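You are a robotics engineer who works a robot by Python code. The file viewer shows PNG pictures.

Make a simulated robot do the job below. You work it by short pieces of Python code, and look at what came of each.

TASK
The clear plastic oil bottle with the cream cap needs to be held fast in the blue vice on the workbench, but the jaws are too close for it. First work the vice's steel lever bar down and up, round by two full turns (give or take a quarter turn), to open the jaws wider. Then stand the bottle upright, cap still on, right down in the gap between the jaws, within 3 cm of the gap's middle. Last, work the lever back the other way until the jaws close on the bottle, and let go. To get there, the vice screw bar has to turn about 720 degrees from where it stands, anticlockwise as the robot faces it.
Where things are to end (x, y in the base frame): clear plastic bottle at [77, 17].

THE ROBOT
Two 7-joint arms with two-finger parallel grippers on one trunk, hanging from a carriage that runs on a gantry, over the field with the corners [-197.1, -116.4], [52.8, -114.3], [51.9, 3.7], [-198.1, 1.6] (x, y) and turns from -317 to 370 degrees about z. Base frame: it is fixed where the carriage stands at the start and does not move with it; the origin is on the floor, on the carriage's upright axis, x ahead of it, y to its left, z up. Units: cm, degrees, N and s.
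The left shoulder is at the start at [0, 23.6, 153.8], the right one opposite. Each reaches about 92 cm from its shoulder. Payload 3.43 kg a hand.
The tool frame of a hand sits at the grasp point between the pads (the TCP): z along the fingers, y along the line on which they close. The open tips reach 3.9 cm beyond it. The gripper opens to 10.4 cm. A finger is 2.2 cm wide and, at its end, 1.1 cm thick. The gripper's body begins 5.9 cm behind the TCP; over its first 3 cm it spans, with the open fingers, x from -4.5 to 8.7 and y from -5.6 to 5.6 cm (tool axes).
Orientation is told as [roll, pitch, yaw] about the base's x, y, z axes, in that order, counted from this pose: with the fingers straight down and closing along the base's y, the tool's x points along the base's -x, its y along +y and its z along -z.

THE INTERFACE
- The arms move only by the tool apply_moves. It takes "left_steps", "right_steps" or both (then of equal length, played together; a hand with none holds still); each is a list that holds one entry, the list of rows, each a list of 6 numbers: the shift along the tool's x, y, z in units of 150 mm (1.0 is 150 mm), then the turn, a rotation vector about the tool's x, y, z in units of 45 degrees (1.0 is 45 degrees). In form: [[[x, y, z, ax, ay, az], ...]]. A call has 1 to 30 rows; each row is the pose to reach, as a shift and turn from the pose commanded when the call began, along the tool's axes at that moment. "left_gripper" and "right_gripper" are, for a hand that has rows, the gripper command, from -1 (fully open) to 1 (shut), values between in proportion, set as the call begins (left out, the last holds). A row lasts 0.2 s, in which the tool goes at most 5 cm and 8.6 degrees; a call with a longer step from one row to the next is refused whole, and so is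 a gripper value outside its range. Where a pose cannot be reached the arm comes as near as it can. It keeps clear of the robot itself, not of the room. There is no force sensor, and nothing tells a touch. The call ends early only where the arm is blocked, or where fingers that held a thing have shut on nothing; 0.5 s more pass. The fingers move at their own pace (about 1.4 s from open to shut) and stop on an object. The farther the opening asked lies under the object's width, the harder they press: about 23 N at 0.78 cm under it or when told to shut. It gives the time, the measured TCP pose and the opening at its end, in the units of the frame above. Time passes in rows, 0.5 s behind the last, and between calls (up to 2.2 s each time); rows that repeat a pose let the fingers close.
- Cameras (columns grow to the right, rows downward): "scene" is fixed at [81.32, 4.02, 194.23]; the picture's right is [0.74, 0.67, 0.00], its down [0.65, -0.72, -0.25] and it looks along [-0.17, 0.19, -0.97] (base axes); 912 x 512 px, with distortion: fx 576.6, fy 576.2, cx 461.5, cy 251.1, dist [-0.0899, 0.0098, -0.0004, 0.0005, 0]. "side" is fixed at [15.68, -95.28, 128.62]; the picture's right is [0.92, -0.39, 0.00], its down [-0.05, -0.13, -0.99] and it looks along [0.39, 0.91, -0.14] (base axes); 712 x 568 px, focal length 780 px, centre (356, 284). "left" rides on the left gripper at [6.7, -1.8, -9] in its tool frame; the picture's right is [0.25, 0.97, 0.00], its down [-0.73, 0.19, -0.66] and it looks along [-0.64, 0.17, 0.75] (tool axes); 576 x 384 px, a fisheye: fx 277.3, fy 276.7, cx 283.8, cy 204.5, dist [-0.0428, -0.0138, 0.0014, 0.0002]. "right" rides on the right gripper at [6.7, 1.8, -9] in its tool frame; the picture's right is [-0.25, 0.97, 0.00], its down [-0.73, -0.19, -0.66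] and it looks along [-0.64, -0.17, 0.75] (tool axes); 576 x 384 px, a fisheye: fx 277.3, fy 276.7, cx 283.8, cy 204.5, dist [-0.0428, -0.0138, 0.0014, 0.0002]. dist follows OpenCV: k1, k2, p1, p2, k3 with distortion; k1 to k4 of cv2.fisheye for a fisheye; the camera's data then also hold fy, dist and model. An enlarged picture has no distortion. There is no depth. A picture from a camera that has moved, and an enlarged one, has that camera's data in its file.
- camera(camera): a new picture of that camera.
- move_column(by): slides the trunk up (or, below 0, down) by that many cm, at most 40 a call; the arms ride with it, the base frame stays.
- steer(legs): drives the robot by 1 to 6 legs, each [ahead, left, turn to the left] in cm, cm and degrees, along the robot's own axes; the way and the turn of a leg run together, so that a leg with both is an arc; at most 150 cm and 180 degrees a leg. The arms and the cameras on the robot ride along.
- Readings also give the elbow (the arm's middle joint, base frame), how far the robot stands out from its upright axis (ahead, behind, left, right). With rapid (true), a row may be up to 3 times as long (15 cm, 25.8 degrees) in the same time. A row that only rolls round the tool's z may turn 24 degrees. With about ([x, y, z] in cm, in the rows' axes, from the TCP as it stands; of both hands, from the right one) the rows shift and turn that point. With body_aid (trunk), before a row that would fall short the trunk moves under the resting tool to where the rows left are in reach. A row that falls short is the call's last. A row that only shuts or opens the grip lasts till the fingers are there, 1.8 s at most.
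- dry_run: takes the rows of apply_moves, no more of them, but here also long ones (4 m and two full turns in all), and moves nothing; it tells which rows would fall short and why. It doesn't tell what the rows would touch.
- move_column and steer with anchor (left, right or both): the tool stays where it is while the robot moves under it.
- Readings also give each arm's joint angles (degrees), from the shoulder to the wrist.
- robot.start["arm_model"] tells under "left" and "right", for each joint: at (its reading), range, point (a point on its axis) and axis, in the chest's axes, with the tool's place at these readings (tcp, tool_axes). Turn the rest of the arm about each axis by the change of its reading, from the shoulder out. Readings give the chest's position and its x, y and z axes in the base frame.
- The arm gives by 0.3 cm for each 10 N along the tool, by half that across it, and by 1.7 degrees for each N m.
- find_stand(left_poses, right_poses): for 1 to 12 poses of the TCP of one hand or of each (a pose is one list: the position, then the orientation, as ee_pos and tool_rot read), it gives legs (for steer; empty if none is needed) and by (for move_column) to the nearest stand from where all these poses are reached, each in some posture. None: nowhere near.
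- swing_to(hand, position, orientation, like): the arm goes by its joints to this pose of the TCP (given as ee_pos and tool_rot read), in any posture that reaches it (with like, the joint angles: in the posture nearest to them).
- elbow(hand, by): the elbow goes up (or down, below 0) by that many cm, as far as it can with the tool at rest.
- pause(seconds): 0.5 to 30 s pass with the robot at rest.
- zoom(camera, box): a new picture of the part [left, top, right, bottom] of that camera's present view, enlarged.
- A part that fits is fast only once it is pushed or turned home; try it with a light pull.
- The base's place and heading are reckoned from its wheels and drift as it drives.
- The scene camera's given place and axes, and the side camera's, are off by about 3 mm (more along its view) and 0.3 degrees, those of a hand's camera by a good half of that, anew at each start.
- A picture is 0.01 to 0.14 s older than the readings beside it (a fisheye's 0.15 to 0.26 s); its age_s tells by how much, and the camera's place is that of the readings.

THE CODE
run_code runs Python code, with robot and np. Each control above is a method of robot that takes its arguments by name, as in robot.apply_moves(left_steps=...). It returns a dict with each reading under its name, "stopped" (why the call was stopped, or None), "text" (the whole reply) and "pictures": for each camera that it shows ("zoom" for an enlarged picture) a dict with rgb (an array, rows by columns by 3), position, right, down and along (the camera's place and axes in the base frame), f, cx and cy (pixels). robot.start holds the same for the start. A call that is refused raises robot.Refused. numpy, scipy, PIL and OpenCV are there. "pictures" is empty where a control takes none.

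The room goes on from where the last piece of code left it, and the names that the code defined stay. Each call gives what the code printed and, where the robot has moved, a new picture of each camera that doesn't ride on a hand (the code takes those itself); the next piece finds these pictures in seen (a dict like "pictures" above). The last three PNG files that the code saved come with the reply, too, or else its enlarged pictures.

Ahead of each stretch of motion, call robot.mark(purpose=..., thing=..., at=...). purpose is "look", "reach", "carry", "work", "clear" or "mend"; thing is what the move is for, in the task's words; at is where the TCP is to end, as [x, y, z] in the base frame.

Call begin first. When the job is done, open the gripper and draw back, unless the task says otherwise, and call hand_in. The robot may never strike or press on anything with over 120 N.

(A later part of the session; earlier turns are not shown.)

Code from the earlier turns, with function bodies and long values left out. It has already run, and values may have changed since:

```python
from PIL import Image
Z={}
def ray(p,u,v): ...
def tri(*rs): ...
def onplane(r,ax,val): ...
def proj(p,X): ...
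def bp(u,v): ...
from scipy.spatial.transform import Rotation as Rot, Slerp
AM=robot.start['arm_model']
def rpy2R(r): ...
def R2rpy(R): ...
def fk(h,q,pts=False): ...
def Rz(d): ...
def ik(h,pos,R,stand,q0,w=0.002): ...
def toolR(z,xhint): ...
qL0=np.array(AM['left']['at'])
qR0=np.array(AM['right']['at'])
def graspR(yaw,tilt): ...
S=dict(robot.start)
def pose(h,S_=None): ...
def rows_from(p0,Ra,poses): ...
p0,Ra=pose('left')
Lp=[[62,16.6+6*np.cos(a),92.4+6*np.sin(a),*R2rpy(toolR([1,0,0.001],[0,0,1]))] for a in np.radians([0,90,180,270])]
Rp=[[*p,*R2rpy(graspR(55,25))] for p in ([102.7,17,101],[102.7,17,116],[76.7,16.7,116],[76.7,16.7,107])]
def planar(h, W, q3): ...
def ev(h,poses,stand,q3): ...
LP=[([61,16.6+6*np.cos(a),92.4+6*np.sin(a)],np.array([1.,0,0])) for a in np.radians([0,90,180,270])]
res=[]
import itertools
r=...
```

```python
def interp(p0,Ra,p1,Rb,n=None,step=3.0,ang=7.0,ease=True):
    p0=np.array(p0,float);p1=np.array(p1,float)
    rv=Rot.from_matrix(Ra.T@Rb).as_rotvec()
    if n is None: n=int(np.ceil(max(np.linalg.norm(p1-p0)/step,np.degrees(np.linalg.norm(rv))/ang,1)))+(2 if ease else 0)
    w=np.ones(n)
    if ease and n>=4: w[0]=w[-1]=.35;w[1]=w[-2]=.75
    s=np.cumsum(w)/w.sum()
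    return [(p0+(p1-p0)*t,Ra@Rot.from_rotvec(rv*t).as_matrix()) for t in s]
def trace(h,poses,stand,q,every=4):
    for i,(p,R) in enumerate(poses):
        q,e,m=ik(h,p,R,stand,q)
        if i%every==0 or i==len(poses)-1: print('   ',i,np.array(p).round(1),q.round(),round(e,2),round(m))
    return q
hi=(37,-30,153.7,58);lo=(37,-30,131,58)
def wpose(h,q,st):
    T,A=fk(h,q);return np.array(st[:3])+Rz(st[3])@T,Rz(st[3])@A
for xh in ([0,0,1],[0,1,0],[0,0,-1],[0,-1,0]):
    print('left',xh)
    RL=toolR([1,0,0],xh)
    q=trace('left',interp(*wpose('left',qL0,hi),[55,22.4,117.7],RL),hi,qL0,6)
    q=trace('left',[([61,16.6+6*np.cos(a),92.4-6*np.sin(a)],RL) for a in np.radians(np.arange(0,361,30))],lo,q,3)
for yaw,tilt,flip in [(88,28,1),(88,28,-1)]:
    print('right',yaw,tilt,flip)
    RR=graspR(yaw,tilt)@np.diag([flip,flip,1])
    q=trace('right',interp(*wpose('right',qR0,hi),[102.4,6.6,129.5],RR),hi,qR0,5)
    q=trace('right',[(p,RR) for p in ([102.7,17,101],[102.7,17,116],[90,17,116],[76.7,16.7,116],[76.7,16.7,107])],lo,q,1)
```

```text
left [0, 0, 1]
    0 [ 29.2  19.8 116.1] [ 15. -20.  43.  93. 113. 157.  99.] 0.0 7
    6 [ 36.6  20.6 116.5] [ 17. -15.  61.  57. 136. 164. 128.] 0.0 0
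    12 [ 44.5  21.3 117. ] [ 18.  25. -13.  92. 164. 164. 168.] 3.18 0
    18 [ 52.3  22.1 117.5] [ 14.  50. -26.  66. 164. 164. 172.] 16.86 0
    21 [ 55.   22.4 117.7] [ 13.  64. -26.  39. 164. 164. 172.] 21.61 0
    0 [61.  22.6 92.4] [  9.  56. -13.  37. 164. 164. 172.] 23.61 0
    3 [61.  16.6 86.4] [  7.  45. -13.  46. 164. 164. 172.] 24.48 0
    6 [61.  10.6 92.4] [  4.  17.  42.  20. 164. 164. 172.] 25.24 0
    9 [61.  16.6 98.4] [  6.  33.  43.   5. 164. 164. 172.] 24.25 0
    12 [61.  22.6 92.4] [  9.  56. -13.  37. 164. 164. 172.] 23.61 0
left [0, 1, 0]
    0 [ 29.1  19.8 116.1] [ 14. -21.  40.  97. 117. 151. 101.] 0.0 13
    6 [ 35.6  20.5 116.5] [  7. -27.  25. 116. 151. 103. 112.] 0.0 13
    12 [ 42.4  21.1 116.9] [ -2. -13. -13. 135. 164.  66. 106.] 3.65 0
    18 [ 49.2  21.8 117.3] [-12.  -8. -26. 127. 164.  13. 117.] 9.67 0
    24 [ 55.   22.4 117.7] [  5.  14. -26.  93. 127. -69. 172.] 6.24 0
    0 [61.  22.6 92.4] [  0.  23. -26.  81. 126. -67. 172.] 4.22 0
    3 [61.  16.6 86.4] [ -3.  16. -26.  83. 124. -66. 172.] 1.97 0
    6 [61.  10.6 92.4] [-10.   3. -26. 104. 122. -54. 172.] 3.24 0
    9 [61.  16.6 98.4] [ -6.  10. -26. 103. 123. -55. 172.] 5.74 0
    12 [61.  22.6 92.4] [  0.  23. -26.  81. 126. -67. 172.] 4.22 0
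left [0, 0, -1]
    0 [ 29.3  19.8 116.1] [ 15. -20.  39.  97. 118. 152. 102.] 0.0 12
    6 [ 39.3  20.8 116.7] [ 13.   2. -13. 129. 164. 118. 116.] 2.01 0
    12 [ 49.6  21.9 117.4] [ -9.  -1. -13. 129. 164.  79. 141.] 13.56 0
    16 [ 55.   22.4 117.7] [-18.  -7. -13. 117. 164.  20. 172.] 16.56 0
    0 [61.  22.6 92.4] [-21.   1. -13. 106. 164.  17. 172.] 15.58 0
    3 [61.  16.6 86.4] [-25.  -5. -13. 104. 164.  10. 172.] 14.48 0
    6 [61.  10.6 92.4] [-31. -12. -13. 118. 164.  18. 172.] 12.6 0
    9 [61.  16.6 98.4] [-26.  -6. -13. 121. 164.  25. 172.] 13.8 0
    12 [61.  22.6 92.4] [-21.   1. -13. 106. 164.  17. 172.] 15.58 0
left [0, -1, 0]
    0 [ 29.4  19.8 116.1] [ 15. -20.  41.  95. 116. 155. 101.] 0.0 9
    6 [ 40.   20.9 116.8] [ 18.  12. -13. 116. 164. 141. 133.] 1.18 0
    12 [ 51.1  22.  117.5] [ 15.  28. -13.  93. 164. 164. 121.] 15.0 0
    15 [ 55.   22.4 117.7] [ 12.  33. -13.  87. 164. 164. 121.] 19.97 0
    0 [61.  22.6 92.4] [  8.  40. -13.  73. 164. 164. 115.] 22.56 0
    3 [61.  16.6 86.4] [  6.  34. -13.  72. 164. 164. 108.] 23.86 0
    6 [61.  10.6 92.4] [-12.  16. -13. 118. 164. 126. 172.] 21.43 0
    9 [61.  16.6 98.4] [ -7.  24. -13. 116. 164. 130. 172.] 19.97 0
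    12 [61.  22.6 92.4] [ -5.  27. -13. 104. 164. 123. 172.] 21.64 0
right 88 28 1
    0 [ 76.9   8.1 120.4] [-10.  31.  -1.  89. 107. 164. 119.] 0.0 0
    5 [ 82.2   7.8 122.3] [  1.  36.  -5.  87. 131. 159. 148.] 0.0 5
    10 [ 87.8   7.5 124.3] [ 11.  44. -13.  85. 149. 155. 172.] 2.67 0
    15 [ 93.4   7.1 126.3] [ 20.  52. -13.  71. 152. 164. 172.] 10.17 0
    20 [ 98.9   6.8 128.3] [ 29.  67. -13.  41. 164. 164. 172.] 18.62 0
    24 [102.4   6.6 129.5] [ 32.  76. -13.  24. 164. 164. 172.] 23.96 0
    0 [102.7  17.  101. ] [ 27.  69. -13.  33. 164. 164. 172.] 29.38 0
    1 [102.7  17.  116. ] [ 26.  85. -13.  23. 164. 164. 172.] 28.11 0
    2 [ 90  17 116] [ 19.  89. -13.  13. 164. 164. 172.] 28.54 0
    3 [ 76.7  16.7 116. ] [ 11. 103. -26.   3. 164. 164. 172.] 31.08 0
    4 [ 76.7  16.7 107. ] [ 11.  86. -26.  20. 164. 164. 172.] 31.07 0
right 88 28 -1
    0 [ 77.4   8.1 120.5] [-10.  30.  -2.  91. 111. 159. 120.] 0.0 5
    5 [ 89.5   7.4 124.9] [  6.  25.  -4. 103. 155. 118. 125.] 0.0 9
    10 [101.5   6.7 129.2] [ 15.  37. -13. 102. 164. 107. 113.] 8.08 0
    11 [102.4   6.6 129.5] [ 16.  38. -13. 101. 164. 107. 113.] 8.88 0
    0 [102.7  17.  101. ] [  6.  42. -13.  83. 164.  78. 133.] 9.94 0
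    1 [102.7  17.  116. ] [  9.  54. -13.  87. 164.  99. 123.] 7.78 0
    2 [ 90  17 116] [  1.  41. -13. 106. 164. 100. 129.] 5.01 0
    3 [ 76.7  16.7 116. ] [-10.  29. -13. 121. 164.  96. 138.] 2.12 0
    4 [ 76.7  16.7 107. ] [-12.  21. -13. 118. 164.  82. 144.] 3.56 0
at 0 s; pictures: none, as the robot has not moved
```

```python
def wrap(a): return (np.array(a)+180)%360-180
def aik(h,p,R,stand,q3):
    c=np.array(stand[:3]);Rc=Rz(stand[3]);A=Rc.T@R
    o=planar(h,Rc.T@(np.array(p)-21.45*R[:,2]-c),q3)
    if o is None: return []
    m=AM[h];at=np.array(m['at']);q=np.r_[o[0],o[1],q3,o[2],at[4:]]
    A0=np.array(m['tool_axes']).T
    R4=fk(h,q)[1]@A0.T
    W=R4.T@A@A0.T
    a5,a6,a7=[np.array(a)/np.linalg.norm(a) for a in m['axis'][4:]]
    v=W@a7;k=a5@a6
    al=(k*(a6@a7)-a5@v)/(k*k-1);be=(k*(a5@v)-a6@a7)/(k*k-1);cr=np.cross(a5,a6)
    g2=(1-al*al-be*be-2*al*be*k)/(cr@cr)
    if g2<0: return []
    def ang(ax,u,w):
        u=u-ax*(ax@u);w=w-ax*(ax@w);return np.arctan2(ax@np.cross(u,w),u@w)
    out=[]
    for g in (np.sqrt(g2),-np.sqrt(g2)):
        z=al*a5+be*a6+g*cr;t6=ang(a6,a7,z);t5=ang(a5,z,v)
        R7=(Rot.from_rotvec(a5*t5)*Rot.from_rotvec(a6*t6)).as_matrix().T@W
        t7=Rot.from_matrix(R7).as_rotvec()@a7
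        out.append(np.r_[q[:4],wrap(at[4:]+np.degrees([t5,t6,t7]))])
    return sorted(out,key=lambda q:-q[5])
def rng(h,poses,R,stand,q3s=(0,30)):
    Q=[aik(h,p,R,stand,q3) for p in poses for q3 in q3s]
    if any(len(q)==0 for q in Q): print('    out');return
    Q=np.array(Q)
    for b in (0,1): print('    ',Q[:,b].min(0).round(),Q[:,b].max(0).round())
LC=[[61,16.6+6*np.cos(a),92.4-6*np.sin(a)] for a in np.radians(np.arange(0,360,45))]
RC=[[102.7,17,101],[102.7,17,116],[90,17,116],[76.7,16.7,116],[76.7,16.7,107]]
for st in [(37,-30,131,58),(28,-30,122,55),(25,-20,125,45)]:
    print(st);print('  L up');rng('left',LC,toolR([1,0,0],[0,0,1]),st)
    for yaw,tilt in [(88,28),(65,28),(50,30)]:
        print('  R',yaw,tilt);rng('right',RC,graspR(yaw,tilt),st)
for st in [(0,0,114,0),(0,0,120,0),(20,0,120,0),(22,0,128,0)]:
    print(st);print('  L up');rng('left',LC,toolR([1,0,0],[0,0,1]),st)
    for yaw,tilt in [(0,30),(-45,30)]:
        print('  L',yaw,tilt);rng('left',RC,graspR(yaw,tilt),st)
```

```text
(37, -30, 131, 58)
  L up
     [  -7.  -24.    0.   48. -112.   60. -129.] [   3.    9.   30.  100.  -97.   72. -102.]
     [ -7. -24.   0.  48. 105. -72.  88.] [  3.   9.  30. 100. 120. -60. 115.]
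  R 88 28
     [  -7.   -3.    0.   40. -178.   66.  -77.] [ 16.  46.  30. 114. 176.  90. -43.]
     [  -7.   -3.    0.   40.   43.  -90. -173.] [ 16.  46.  30. 114.  68. -66. 179.]
  R 65 28
     [ -16.   -5.    0.   55. -174.   50.  -38.] [ 10.  39.  30. 116. 177.  88.  -9.]
     [ -16.   -5.    0.   55.    9.  -88. -177.] [ 10.  39.  30. 116.  37. -50. 172.]
  R 50 30
     [-22.  -1.   0.  56. 125.  50. -19.] [  5.  39.  30. 111. 163.  96.   7.]
     [ -22.   -1.    0.   56.   -7.  -96. -162.] [   5.   39.   30.  111.   18.  -50. -129.]
(28, -30, 122, 55)
  L up
     [ -14.  -16.    0.   58. -121.   49. -110.] [  -3.   15.   30.  104. -101.   61.  -81.]
     [-14. -16.   0.  58.  87. -61. 100.] [ -3.  15.  30. 104. 108. -49. 129.]
  R 88 28
    out
  R 65 28
     [  -9.   11.    0.   33. -179.   53.  -46.] [ 13.  61.  30. 106. 169.  97. -24.]
     [  -9.   11.    0.   33.   24.  -97. -167.] [ 13.  61.  30. 106.  43. -53. 179.]
  R 50 30
     [-14.  13.   0.  37. 132.  52. -24.] [  8.  60.  30. 104. 170. 101.  -9.]
     [ -14.   13.    0.   37.    7. -101. -171.] [   8.   60.   30.  104.   24.  -52. -137.]
(25, -20, 125, 45)
  L up
     [ -21.  -29.    0.   74. -122.   28. -112.] [ -5.  -2.  30. 113. -90.  47. -73.]
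     [-21. -29.   0.  74.  76. -47.  88.] [ -5.  -2.  30. 113. 110. -28. 127.]
  R 88 28
    out
  R 65 28
     [  -8.    3.    0.   29. -171.   54.  -59.] [ 10.  59.  30. 113. 177.  97. -32.]
     [  -8.    3.    0.   29.   33.  -97. -174.] [ 10.  59.  30. 113.  53. -54. 171.]
  R 50 30
     [ -14.    4.    0.   37. -179.   50.  -31.] [  6.  56.  30. 112. 179. 100. -15.]
     [ -14.    4.    0.   37.   14. -100. -173.] [  6.  56.  30. 112.  31. -50. 180.]
(0, 0, 114, 0)
  L up
     [-18. -18.   0.  87. 121.  15.  -3.] [ -1.   4.  30. 117. 170.  38.  45.]
     [ -18.  -18.    0.   87.  -47.  -38. -170.] [  -1.    4.   30.  117.    3.  -15. -123.]
  L 0 30
    out
  L -45 30
    out
(0, 0, 120, 0)
  L up
     [-18. -18.   0.  78.  92.   6.   2.] [ -1.   1.  30. 112. 170.  29.  82.]
     [ -18.  -18.    0.   78.  -83.  -29. -170.] [ -1.   1.  30. 112.  -2.  -6. -92.]
  L 0 30
    out
  L -45 30
    out
(20, 0, 120, 0)
  L up
     [-34. -58.   0. 108.  57.   4.  30.] [ -3. -33.  30. 143. 147.  40. 118.]
     [ -34.  -58.    0.  108. -118.  -40. -147.] [ -3. -33.  30. 143. -30.  -4. -56.]
  L 0 30
     [-10.  -0.   0.  34. 131.  52. -35.] [ -6.  64.  30. 126. 159. 118.  -6.]
     [ -10.   -0.    0.   34.    7. -118. -158.] [  -6.   64.   30.  126.   31.  -52. -136.]
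  L -45 30
    out
(22, 0, 128, 0)
  L up
     [-37. -61.   0.  94.  12.  10.  80.] [ -3. -35.  30. 133.  86.  43. 161.]
     [ -37.  -61.    0.   94. -161.  -43.  -87.] [ -3. -35.  30. 133. -80. -10. -11.]
  L 0 30
     [-11. -13.   0.  36. 138.  45. -26.] [ -6.  52.  30. 130. 160. 104.  -2.]
     [ -11.  -13.    0.   36.    3. -104. -159.] [  -6.   52.   30.  130.   23.  -45. -141.]
  L -45 30
    out
at 0 s; pictures: none, as the robot has not moved
```

```python
RK=toolR([1,0,0],[0,0,1])
for st in [(19,0,127,42),(19,0,131,42),(16,0,129,50),(22,0,129,35)]:
    print(st);print('  crank');rng('right',LC,RK,st)
    for yaw,tilt in [(0,30),(10,30)]:
        print('  R',yaw,tilt);rng('right',RC,graspR(yaw,tilt),st)
st=(19,0,129,42)
def to_now(p,R,st): return np.array([0,0,153.7])+Rz(-st[3])@(np.array(p)-np.array(st[:3])),Rz(-st[3])@R
p0,Ra=pose('right')
p1,Rb=to_now([54,22.3,95.5],RK,st)
path=interp(p0,Ra,p1,Rb)
q=trace('right',path,(0,0,153.7,0),qR0,3)
ps=[path[len(path)//2],path[-1]]+[to_now(p,RK,st) for p in LC]+[to_now([58,20,112],graspR(0,15),st)]+[to_now(p,graspR(5,30),st) for p in [[90,17,110]]+RC]
print(robot.dry_run(right_steps=[rows_from(p0,Ra,ps)])['text'])
```

```text
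(19, 0, 127, 42)
  crank
     [-41. -39.   0.  71.  58.  96.  48.] [-38.  -2.  30. 118.  62. 100.  70.]
     [ -41.  -39.    0.   71.  -62. -100.  -71.] [-38.  -2.  30. 118. -58. -96. -50.]
  R 0 30
     [-14.  -4.   0.  47.  94.  64. -11.] [  7.  49.  30. 121. 125. 119.  26.]
     [ -14.   -4.    0.   47.  -20. -119. -125.] [   7.   49.   30.  121.   -4.  -64. -107.]
  R 10 30
     [-11.  -8.   0.  53. 107.  59. -15.] [ 10.  47.  30. 126. 139. 114.  13.]
     [ -11.   -8.    0.   53.   -9. -114. -138.] [  10.   47.   30.  126.    4.  -59. -119.]
(19, 0, 131, 42)
  crank
     [-41. -37.   0.  63.  57.  96.  54.] [-38.  -1.  30. 112.  61. 100.  76.]
     [ -41.  -37.    0.   63.  -63. -100.  -65.] [-38.  -1.  30. 112. -59. -96. -43.]
  R 0 30
     [-14.  -8.   0.  42.  97.  59.  -3.] [  7.  46.  30. 120. 125. 113.  32.]
     [ -14.   -8.    0.   42.  -24. -113. -125.] [   7.   46.   30.  120.   -7.  -59. -105.]
  R 10 30
     [-11. -12.   0.  48. 110.  53.  -8.] [ 10.  43.  30. 125. 139. 107.  18.]
     [ -11.  -12.    0.   48.  -13. -107. -138.] [  10.   43.   30.  125.    1.  -53. -117.]
(16, 0, 129, 50)
  crank
     [-32. -42.   0.  72.  58.  93.  53.] [-28.  -6.  30. 118.  62.  98.  74.]
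     [-32. -42.   0.  72. -64. -98. -69.] [-28.  -6.  30. 118. -59. -93. -47.]
  R 0 30
     [-3. -9.  0. 48. 98. 61. -9.] [ 17.  46.  30. 124. 128. 115.  26.]
     [  -3.   -9.    0.   48.  -20. -115. -127.] [  17.   46.   30.  124.   -4.  -61. -109.]
  R 10 30
     [  0. -13.   0.  53. 111.  56. -13.] [ 20.  44.  30. 128. 142. 110.  12.]
     [   0.  -13.    0.   53.   -9. -110. -140.] [  20.   44.   30.  128.    5.  -56. -121.]
(22, 0, 129, 35)
  crank
     [-50. -35.   0.  64.  57.  99.  50.] [-47.   1.  30. 112.  60. 102.  72.]
     [ -50.  -35.    0.   64.  -61. -102.  -67.] [-47.   1.  30. 112. -58. -99. -46.]
  R 0 30
     [-23.  -4.   0.  43.  94.  62.  -6.] [ -2.  48.  30. 118. 123. 117.  30.]
     [ -23.   -4.    0.   43.  -23. -117. -123.] [  -2.   48.   30.  118.   -7.  -62. -104.]
  R 10 30
     [-20.  -9.   0.  49. 106.  56. -10.] [  1.  45.  30. 123. 137. 111.  17.]
     [ -20.   -9.    0.   49.  -13. -111. -136.] [   1.   45.   30.  123.    1.  -56. -116.]
    0 [ 53.1 -13.2 120.3] [-12.  26.   8.  83. 104. 164. 115.] 0.0 0
    3 [ 51.6 -12.4 120.3] [-18.  14.  39.  58.  91. 164. 103.] 0.0 0
    6 [ 49.9 -11.5 120.3] [-24.  10.  50.  45.  77. 163.  91.] 0.0 1
    9 [ 48.2 -10.6 120.3] [-30.   6.  56.  38.  67. 159.  82.] 0.0 5
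    12 [ 46.6  -9.8 120.2] [-36.   1.  58.  36.  60. 153.  75.] 0.0 11
    15 [ 44.9  -8.9 120.2] [-41.  -7.  61.  37.  55. 144.  69.] 0.0 20
    18 [ 43.2  -8.  120.2] [-46. -17.  63.  41.  53. 132.  65.] 0.0 32
    21 [ 41.5  -7.2 120.2] [-50. -29.  65.  47.  52. 119.  61.] 0.0 30
    23 [ 40.9  -6.8 120.2] [-51. -34.  66.  50.  53. 114.  60.] 0.0 29
every row is in reach
at 0 s; pictures: scene, side
```

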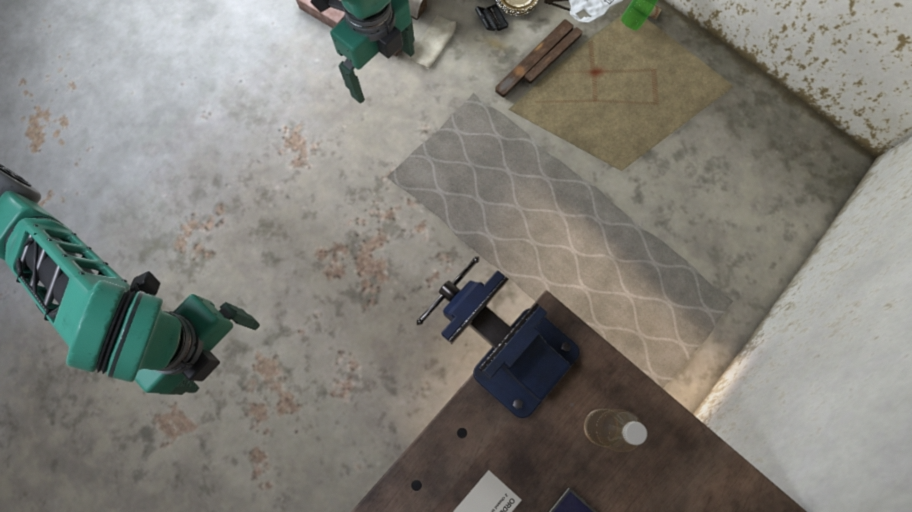

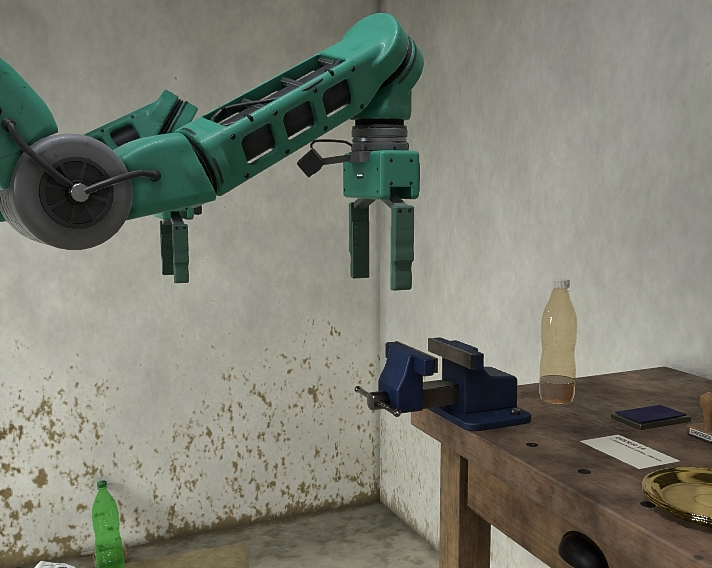

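```python
st=(18,0,130,45)
p0,Ra=pose('right')
p1,Rb=to_now([54,22.0,96],RK,st)
q1=aik('right',p1,Rb,(0,0,153.7,0),10)[0];print(q1,p1)
n=27
w=np.ones(n);w[0]=w[-1]=.35;w[1]=w[-2]=.75;s=np.cumsum(w)/w.sum()
path=[(p0+(p1-p0)*t,fk('right',qR0+(q1-qR0)*t)[1]) for t in s]
def maxstep(p0,Ra,path):
    P=[(p0,Ra)]+list(path)
    return max(np.linalg.norm(np.array(b[0])-a[0]) for a,b in zip(P,P[1:])),max(np.degrees(Rot.from_matrix(a[1].T@b[1]).magnitude()) for a,b in zip(P,P[1:]))
print(maxstep(p0,Ra,path))
q=trace('right',path,(0,0,153.7,0),qR0,4)
print(robot.dry_run(right_steps=[rows_from(p0,Ra,path)])['text'])
th=np.radians(45);V=np.array([[np.sin(th),-(1-np.cos(th))],[1-np.cos(th),np.sin(th)]])/th
leg=np.linalg.solve(V,[18,0]);print(leg)
```

```text
[-48.15 -10.    10.    92.8   52.24 114.02  49.59] [ 41.01  -9.9  119.7 ]
(np.float64(0.5070520573990385), np.float64(6.212119509986207))
    0 [ 53.1 -13.2 120.3] [-12.  29.   1.  88. 104. 164. 115.] 0.0 0
    4 [ 51.3 -12.7 120.2] [-18.  18.  19.  79.  90. 164.  99.] 0.0 0
    8 [ 49.4 -12.2 120.1] [-25.  12.  24.  78.  78. 159.  85.] 0.0 5
    12 [ 47.4 -11.7 120. ] [-31.   6.  26.  78.  71. 150.  75.] 0.0 14
    16 [ 45.5 -11.1 119.9] [-38.  -0.  26.  80.  65. 140.  66.] 0.0 24
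    20 [ 43.5 -10.6 119.8] [-43.  -7.  25.  82.  60. 129.  59.] 0.0 35
    24 [ 41.5 -10.  119.7] [-47. -14.  23.  84.  54. 117.  53.] 0.0 47
    26 [ 41.   -9.9 119.7] [-48. -16.  23.  85.  52. 114.  51.] 0.0 49
every row is in reach
[17.07 -7.07]
at 0 s; pictures: scene, side
```

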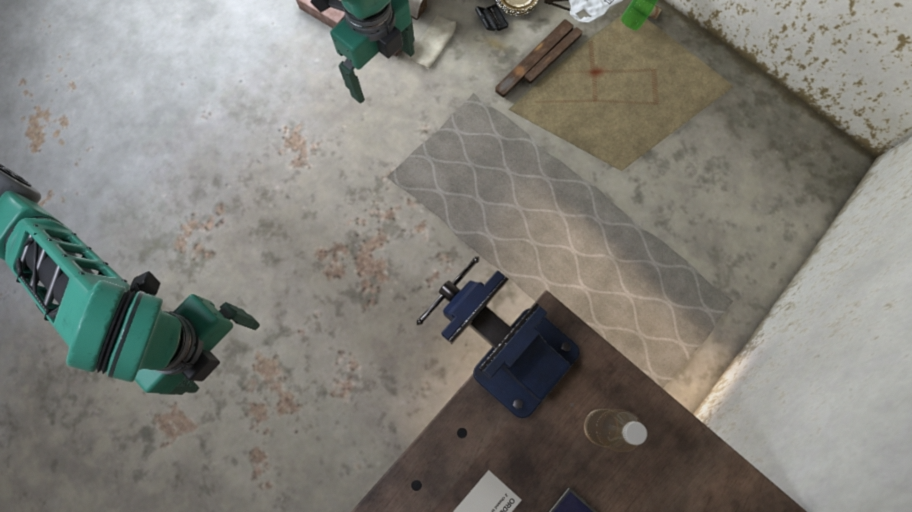

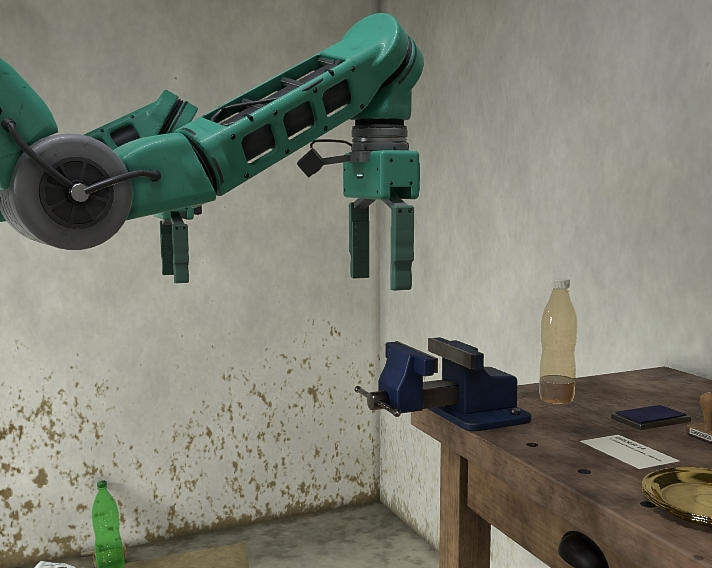

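```python
def show(r):
    print('stopped',r['stopped'],'t',r.get('time'),'pos',r['right_ee_pos'],'rot',r['right_tool_rot'],'gap',r['right_finger_gap'],'q',r['right_joint angles'],'chest',r['chest position'],'base',r['robot x, y, heading'])
n=23
w=np.ones(n);w[0]=w[-1]=.35;w[1]=w[-2]=.75;s=np.cumsum(w)/w.sum()
path=[(p0+(p1-p0)*t,fk('right',qR0+(q1-qR0)*t)[1]) for t in s]
print(maxstep(p0,Ra,path))
robot.mark(purpose='reach',thing="vice's steel lever bar",at=[54,22,96])
r=robot.apply_moves(right_steps=[rows_from(p0,Ra,path)],right_gripper=1);S=r;print(r['text'])
if r['stopped'] is None and np.linalg.norm(np.array(r['right_ee_pos'])-p1)<1:
    r=robot.steer(legs=[[17.07,-7.07,45]]);S=r;print(r['text'])
```

```text
(np.float64(0.6027222569082946), np.float64(7.384046009963913))
time: 5.2
left_ee_pos: [37.93, 33.47, 116.13]
left_tool_rot: [0.0, 0.0, 0.0]
left_finger_gap: 10.38
left_joint angles: [14.6, -20.9, 41.5, 94.7, 114.2, 154.7, 99.6]
left_elbow: [3.46, 24.73, 124.86]
right_ee_pos: [41.05, -9.91, 119.78]
right_tool_rot: [26.4, 89.8, 161.3]
right_finger_gap: 0.0
right_joint angles: [-48.2, -15.0, 20.2, 86.4, 52.4, 114.1, 50.6]
right_elbow: [0.75, -22.73, 122.28]
right joints allow a turn about the tool's z of: [120.0, -230.0]
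trunk travel left (down, up): [-55.1, 8.9]
robot x, y, heading: [0.34, 0.16, -0.1]
stands out: [43.2, 13.4, 40.0, 34.9]
chest position: [-0.01, 0.07, 153.7]
chest axes: [[1.0, 0.0, -0.0001], [0.0, 1.0, -0.0001], [0.0001, 0.0001, 1.0]]
time: 7.8
left_ee_pos: [20.91, 50.29, 116.19]
left_tool_rot: [0.0, 0.1, 45.1]
left_finger_gap: 10.38
left_joint angles: [14.6, -20.9, 41.5, 94.7, 114.2, 154.7, 99.6]
left_elbow: [2.99, 19.44, 124.95]
right_ee_pos: [53.89, 22.09, 119.7]
right_tool_rot: [1.5, 89.8, -178.5]
right_finger_gap: 0.0
right_joint angles: [-48.1, -14.9, 20.2, 86.4, 52.4, 114.2, 50.6]
right_elbow: [34.7, -15.53, 122.63]
trunk travel left (down, up): [-55.1, 8.9]
robot x, y, heading: [17.8, -0.41, 45.1]
stands out: [43.2, 13.4, 40.0, 34.9]
chest position: [17.86, -0.07, 153.86]
chest axes: [[0.7059, 0.7083, -0.0001], [-0.7083, 0.7059, -0.0001], [0.0, 0.0001, 1.0]]
at 8 s; pictures: scene, side
```

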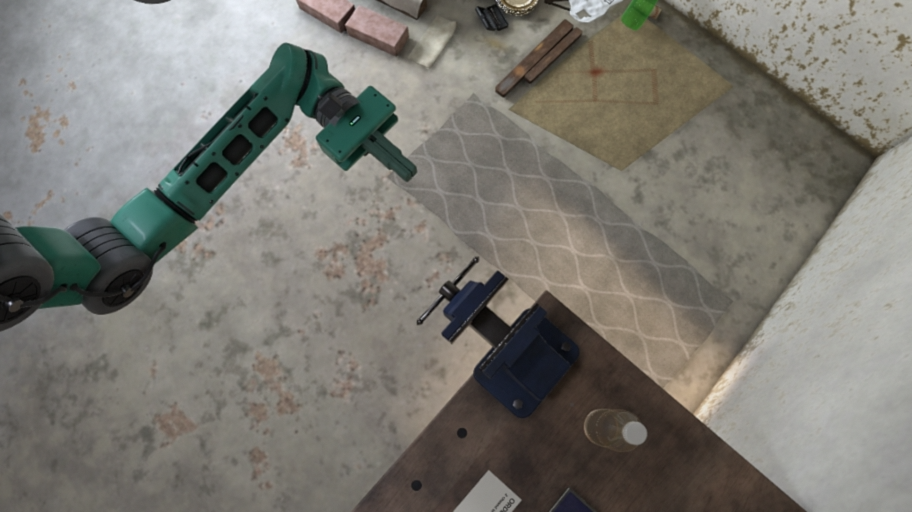

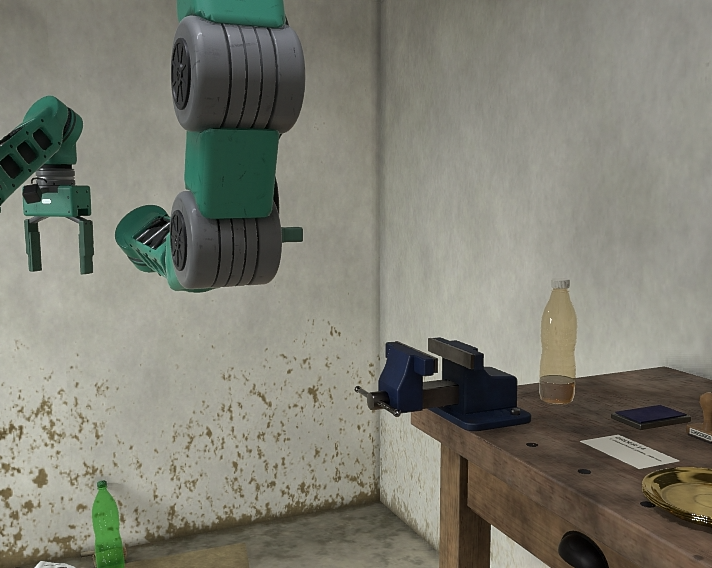

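```python
Z['h0']=robot.camera(camera='right')['pictures']['right']
r=robot.move_column(by=-23.8);S=r;show(r)
def snap(name,cam,box=None):
    Z[name]=robot.zoom(camera=cam,box=box)['pictures']['zoom'] if box else robot.camera(camera=cam)['pictures'][cam]
    Image.fromarray(Z[name]['rgb']).save(name+'.png');return Z[name]
snap('s5','scene',[380,190,540,330]);snap('d5','side',[265,330,425,440]);snap('h1','right');
```

```text
stopped None t 11.2 pos [53.9, 21.96, 96.0] rot [-6.1, 89.9, 173.9] gap 0.0 q [-48.1, -14.8, 19.9, 86.7, 52.4, 114.1, 50.5] chest [17.9, 0.03, 129.96] base [17.82, -0.4, 45.1]
at 11 s; pictures: scene, side, s5.png, d5.png, h1.png
```

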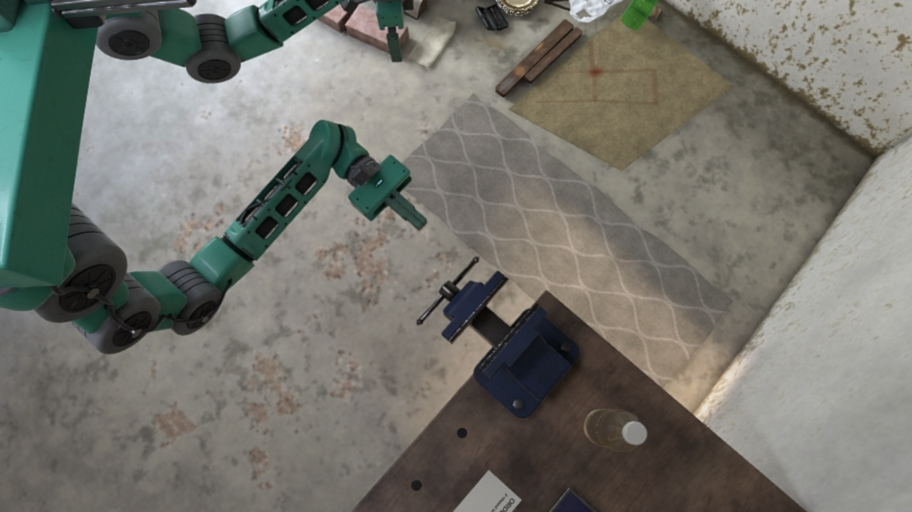

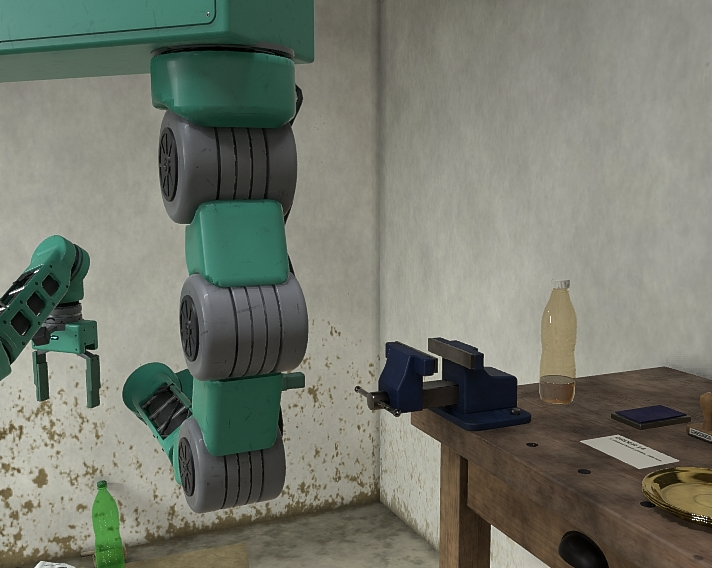

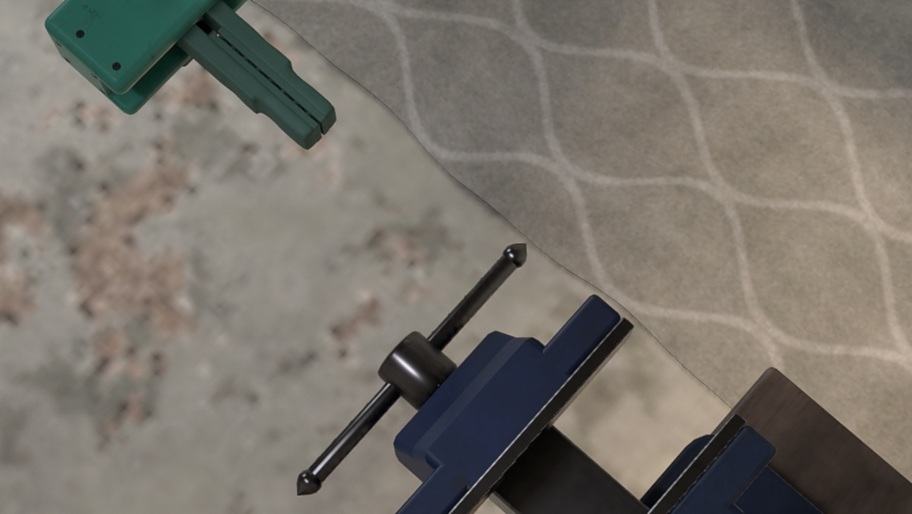

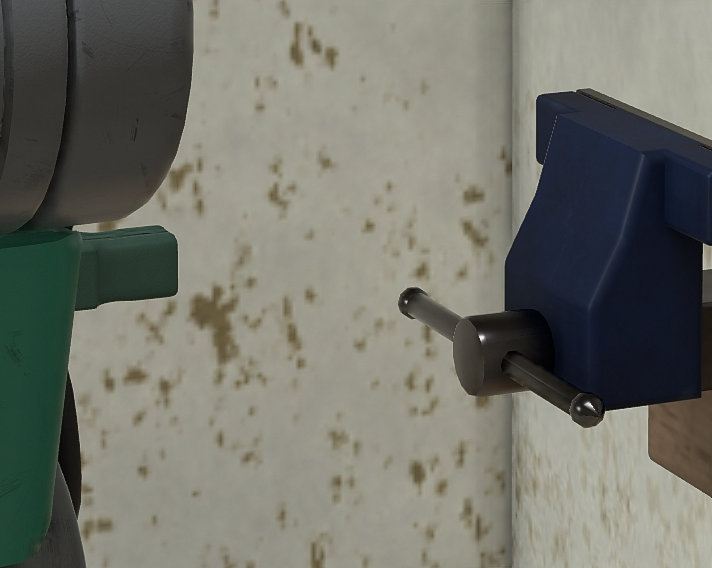

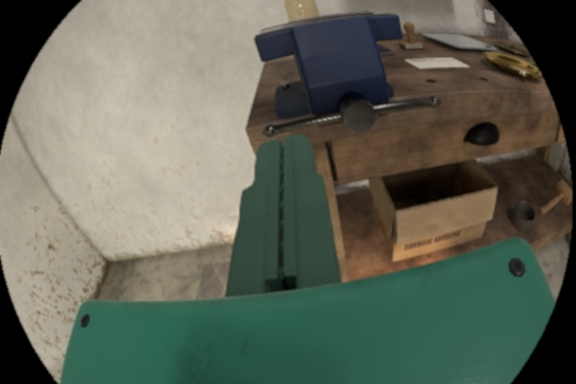

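```python
snap('s6','scene',[350,160,450,240]);snap('d6','side',[270,355,330,405]);snap('h2','right',[240,60,460,190]);
print('tip top mid',*tri(ray(Z['s5'],319,122),ray(Z['d5'],168,229)))
print('tip bottom near',*tri(ray(Z['s5'],310,150),ray(Z['d5'],178,296)))
print('hand cam: ballL',onplane(ray(Z['h1'],269,131),0,66.65),'ballR',onplane(ray(Z['h1'],436,101),0,66.75),'hub',onplane(ray(Z['h1'],359,116),0,65.5))
```

```text
tip top mid [55.88 21.83 96.97] [0.05, 0.05]
tip bottom near [55.93 20.9  94.68] [0.06, 0.06]
hand cam: ballL [66.65 24.31 92.83] ballR [66.75  8.68 92.87] hub [65.5  16.62 93.03]
at 11 s; pictures: s6.png, d6.png, h2.png
```

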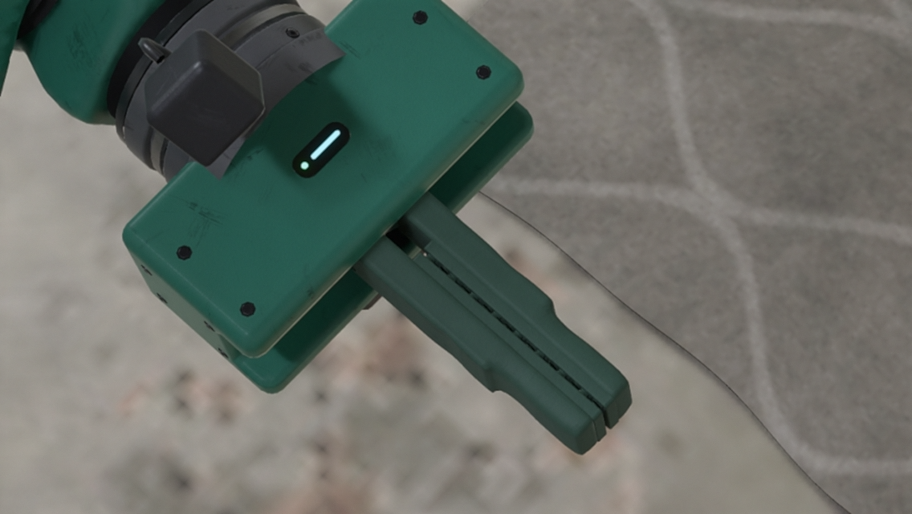

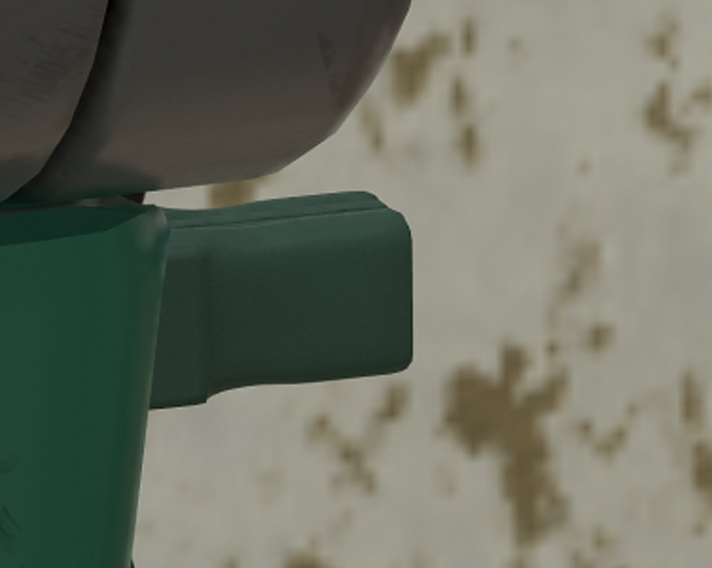

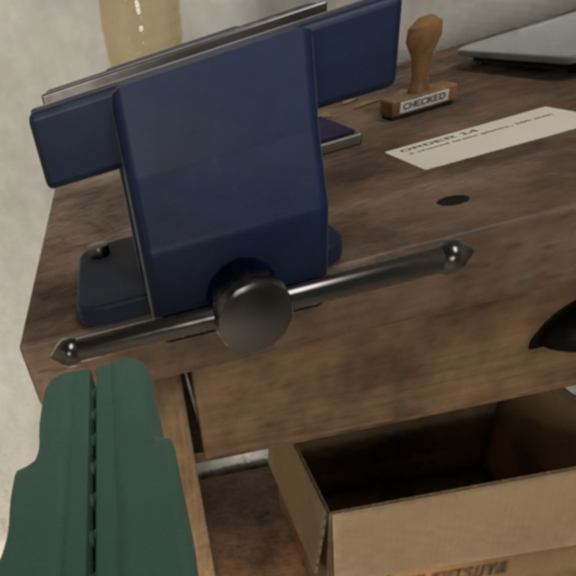

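```python
print({a:(np.array(b).round(4).tolist() if a not in('rgb','model') else None) for a,b in Z['h1'].items()})
print({a:(np.array(b).round(4).tolist() if a not in('rgb','model') else None) for a,b in Z['h2'].items()})
print('tip h1',onplane(ray(Z['h1'],281,139),2,97.1),'tip h2',onplane(ray(Z['h2'],92,367),2,97.1))
for x in (66.2,66.7,67.2): print('h2',onplane(ray(Z['h2'],69,351),0,x-.05),onplane(ray(Z['h2'],454,254),0,x+.05),onplane(ray(Z['h2'],255,314),0,x-1.2))
im=Image.fromarray(Z['h0']['rgb']).resize((1152,768),Image.LANCZOS);im.save('h0b.png')
print(proj(Z['h0'],[[66.64,24.17,92.43],[66.75,9.02,92.5],[80.14,9.65,100.36],[79.96,23.78,100.34],[102.77,17.01,110.42]])*2)
print('body corners',onplane(ray(Z['s6'],250,350),2,98.3),onplane(ray(Z['s6'],523,78),2,98.3),'tip',onplane(ray(Z['s6'],603,408),2,96.95),'slit',onplane(ray(Z['s6'],425,253),2,96.95))
```

```text
{'position': [44.95, 20.4, 102.73], 'right': [-0.0, -0.9675, -0.2528], 'down': [-0.6593, 0.1901, -0.7275], 'along': [0.7519, 0.1667, -0.6379], 'f': 277.3, 'cx': 283.8, 'cy': 204.5, 'fy': 276.7, 'dist': [-0.0428, -0.0138, 0.0014, 0.0002], 'model': None, 'age_s': 0.209, 'rgb': None}
{'position': [44.95, 20.4, 102.73], 'right': [-0.0, -0.9675, -0.2528], 'down': [-0.6593, 0.1901, -0.7275], 'along': [0.7519, 0.1667, -0.6379], 'f': 539.7, 'cx': 96.5, 'cy': 499.2, 'age_s': 0.209, 'rgb': None}
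tip h1 [56.12 22.   97.1 ] tip h2 [56.19 21.98 97.1 ]
h2 [66.15 24.12 93.07] [66.25  9.04 93.11] [65.   16.66 93.25]
h2 [66.65 24.21 92.84] [66.75  8.78 92.89] [65.5  16.56 93.01]
h2 [67.15 24.3  92.61] [67.25  8.51 92.66] [66.   16.47 92.78]
[[633.27 563.32]
 [833.26 520.55]
 [778.37 330.37]
 [606.95 365.44]
 [634.83 151.92]]
body corners [48.03 16.29 98.3 ] [48.09 27.1  98.3 ] tip [55.98 21.81 96.95] slit [49.19 21.78 96.95]
at 11 s; pictures: h0b.png
```

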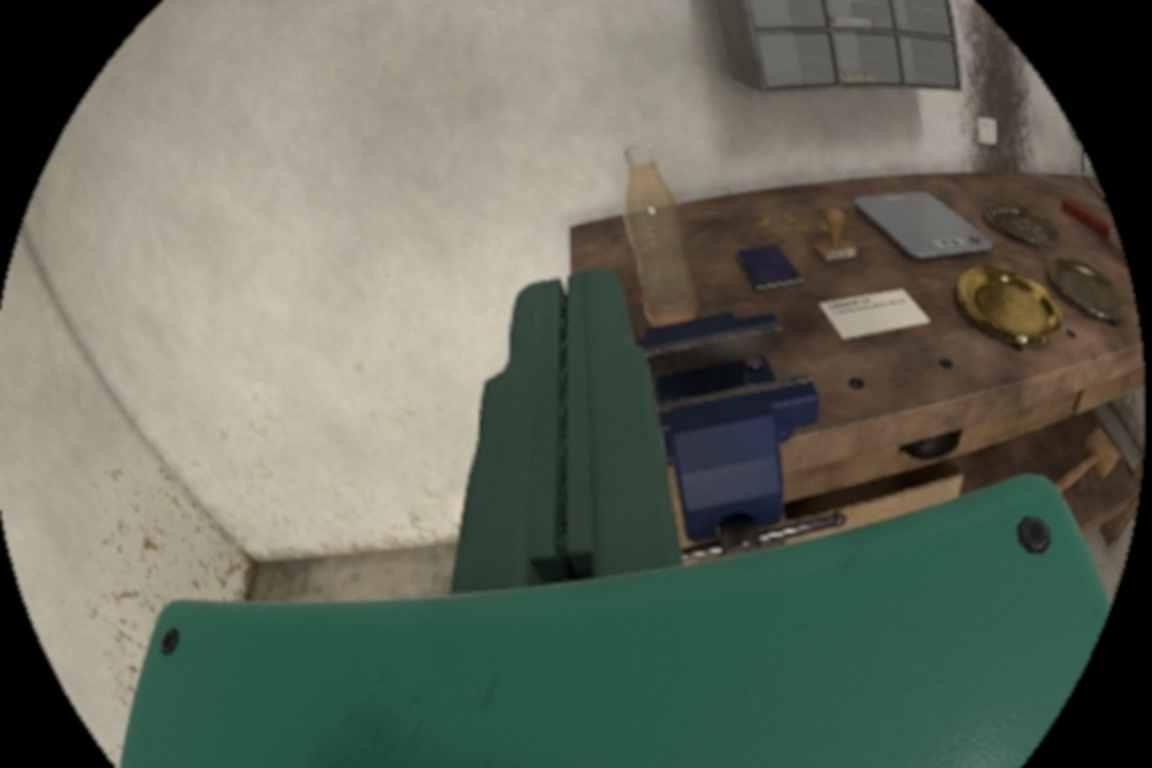

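```python
CMD=[np.array([53.9,22.02,95.95]),RK.copy()]
def go(path,grip=None):
    global S
    kw={} if grip is None else {'right_gripper':grip}
    r=robot.apply_moves(right_steps=[rows_from(CMD[0],CMD[1],path)],**kw);S=r
    CMD[0]=np.array(path[-1][0],float);CMD[1]=path[-1][1]
    p,R=pose('right');show(r);print('  err',p-CMD[0],Rot.from_matrix(R@CMD[1].T).as_rotvec(degrees=True))
    if r['stopped']: print(r['text'])
    return r
HY,HZ,RC_=16.65,92.68,5.9
X0=65.75;PITCH=0.6
def crank(phi,theta=None):
    th=max(0,phi+16) if theta is None else theta
    return np.array([X0-PITCH*th/360,HY+RC_*np.cos(np.radians(phi)),HZ-RC_*np.sin(np.radians(phi))]),RK
a=crank(-32)[0]
path=[(CMD[0]+(a-CMD[0])*t,RK) for t in (.1,.3,.53,.75,.91,.99)]
path+=[crank(f) for f in [-27,-20,-13,-6,3,*range(14,153,12),157,164]]
print(len(path),robot.dry_run(right_steps=[rows_from(*CMD,path)])['text'])
robot.mark(purpose='work',thing="vice's steel lever bar",at=[float(v) for v in path[-1][0]])
r=go(path)
snap('s7','scene',[390,250,520,335]);snap('d7','side',[345,345,455,435]);snap('h3','right');
```

```text
25 every row is in reach
stopped None t 16.6 pos [65.52, 10.89, 90.92] rot [1.0, 89.9, -179.1] gap 0.0 q [-26.2, -29.1, 16.5, 95.7, 63.4, 84.7, 72.6] chest [17.9, 0.03, 129.96] base [17.82, -0.41, 45.1]
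  err [ 0.07 -0.09 -0.13] [-0.   0.1 -0.1]
at 17 s; pictures: scene, side, s7.png, d7.png, h3.png
```

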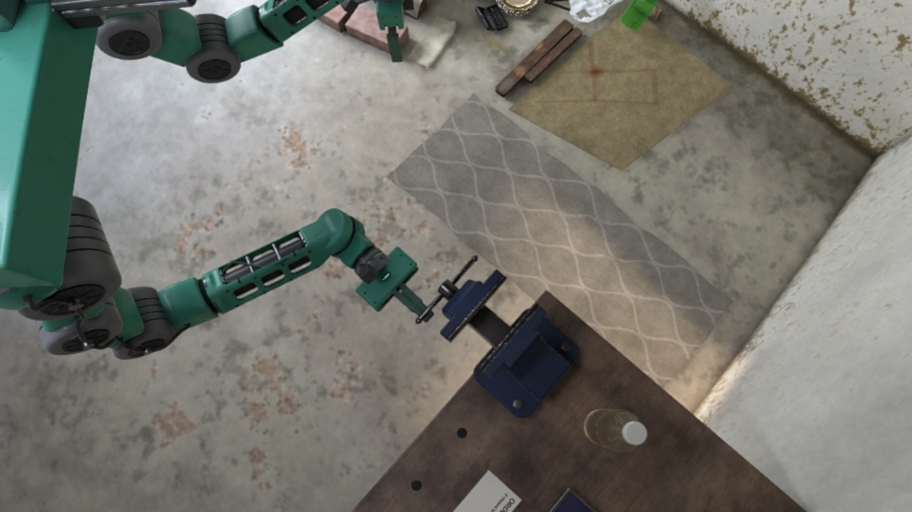

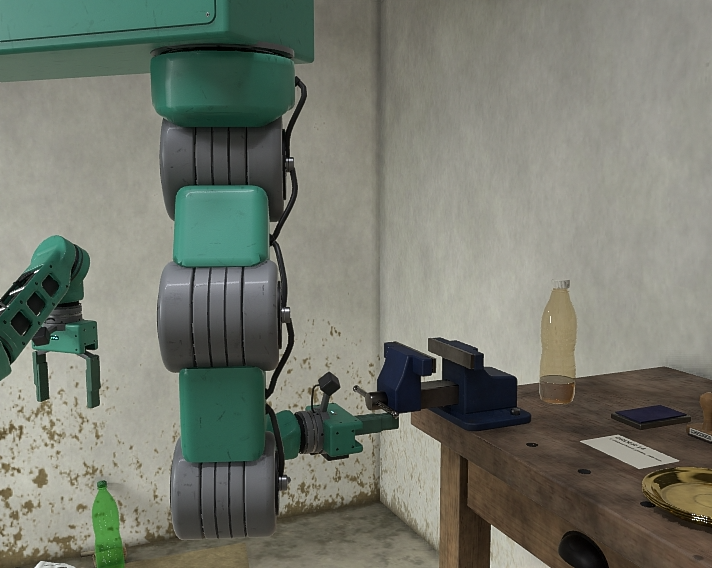

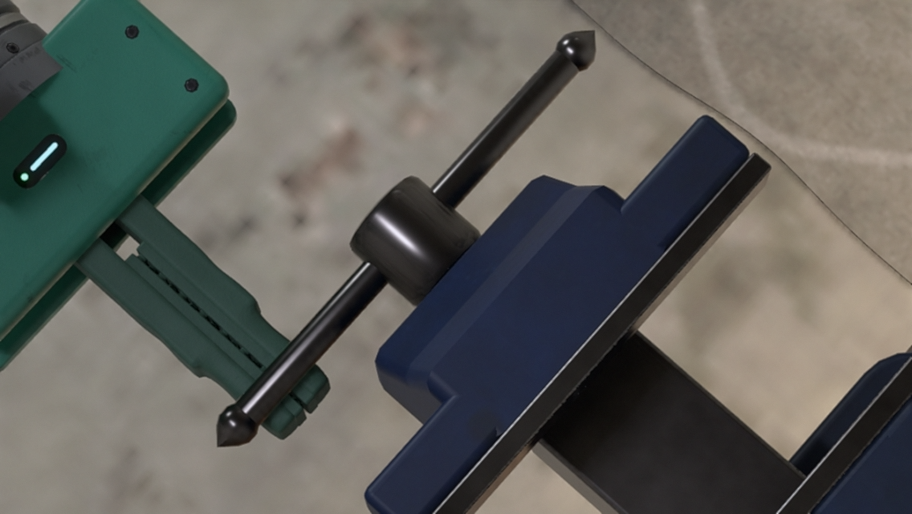

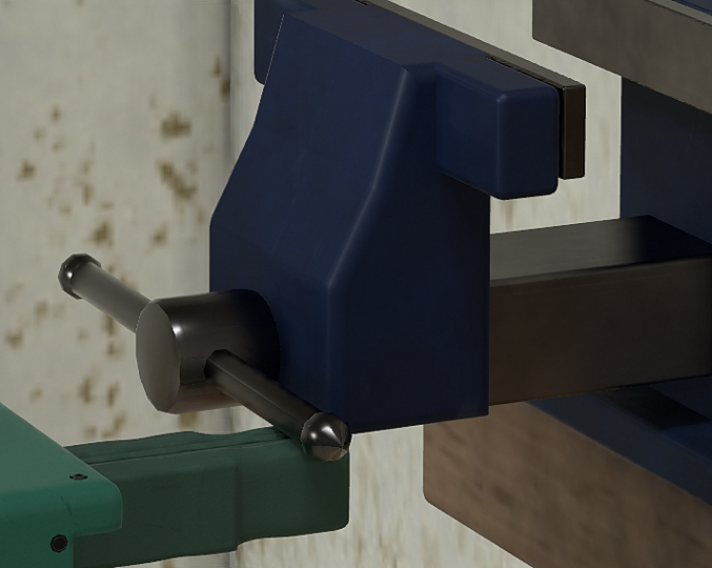

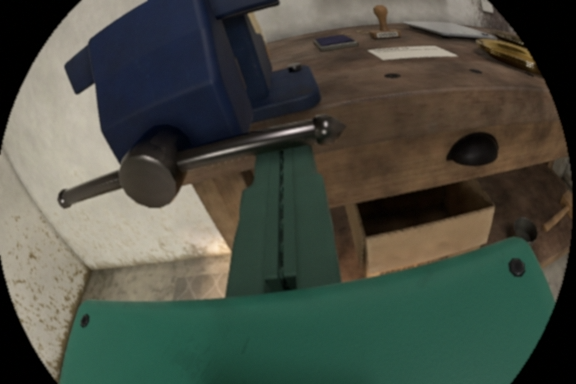

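```python
print(tri(ray(Z['s7'],576,50),ray(Z['d7'],79,276)),tri(ray(Z['s7'],237,426),ray(Z['d7'],326,437)))
w=np.ones(30);w[0]=w[-1]=.45;w[1]=w[-2]=.8;s=np.cumsum(w)/w.sum()
path=[crank(164+541*t) for t in s]
print(robot.dry_run(right_steps=[rows_from(*CMD,path)])['text'])
robot.mark(purpose='work',thing="vice's steel lever bar",at=[float(v) for v in path[-1][0]])
r=go(path)
snap('s8','scene',[390,250,520,335]);snap('d8','side',[345,345,455,435]);snap('s9','scene',[430,260,560,370]);
```

```text
(array([66.31, 24.17, 92.55]), [0.08, 0.08]) (array([66.47,  9.06, 92.37]), [0.11, 0.11])
every row is in reach
stopped None t 23.1 pos [64.54, 22.32, 94.2] rot [-20.6, 89.9, 159.4] gap 0.0 q [-32.8, -12.1, 19.2, 82.0, 62.1, 93.0, 63.2] chest [17.91, 0.03, 129.95] base [17.82, -0.4, 45.1]
  err [-0.01 -0.03 -0.01] [0.04 0.09 0.  ]
at 23 s; pictures: scene, side, s8.png, d8.png, s9.png
```

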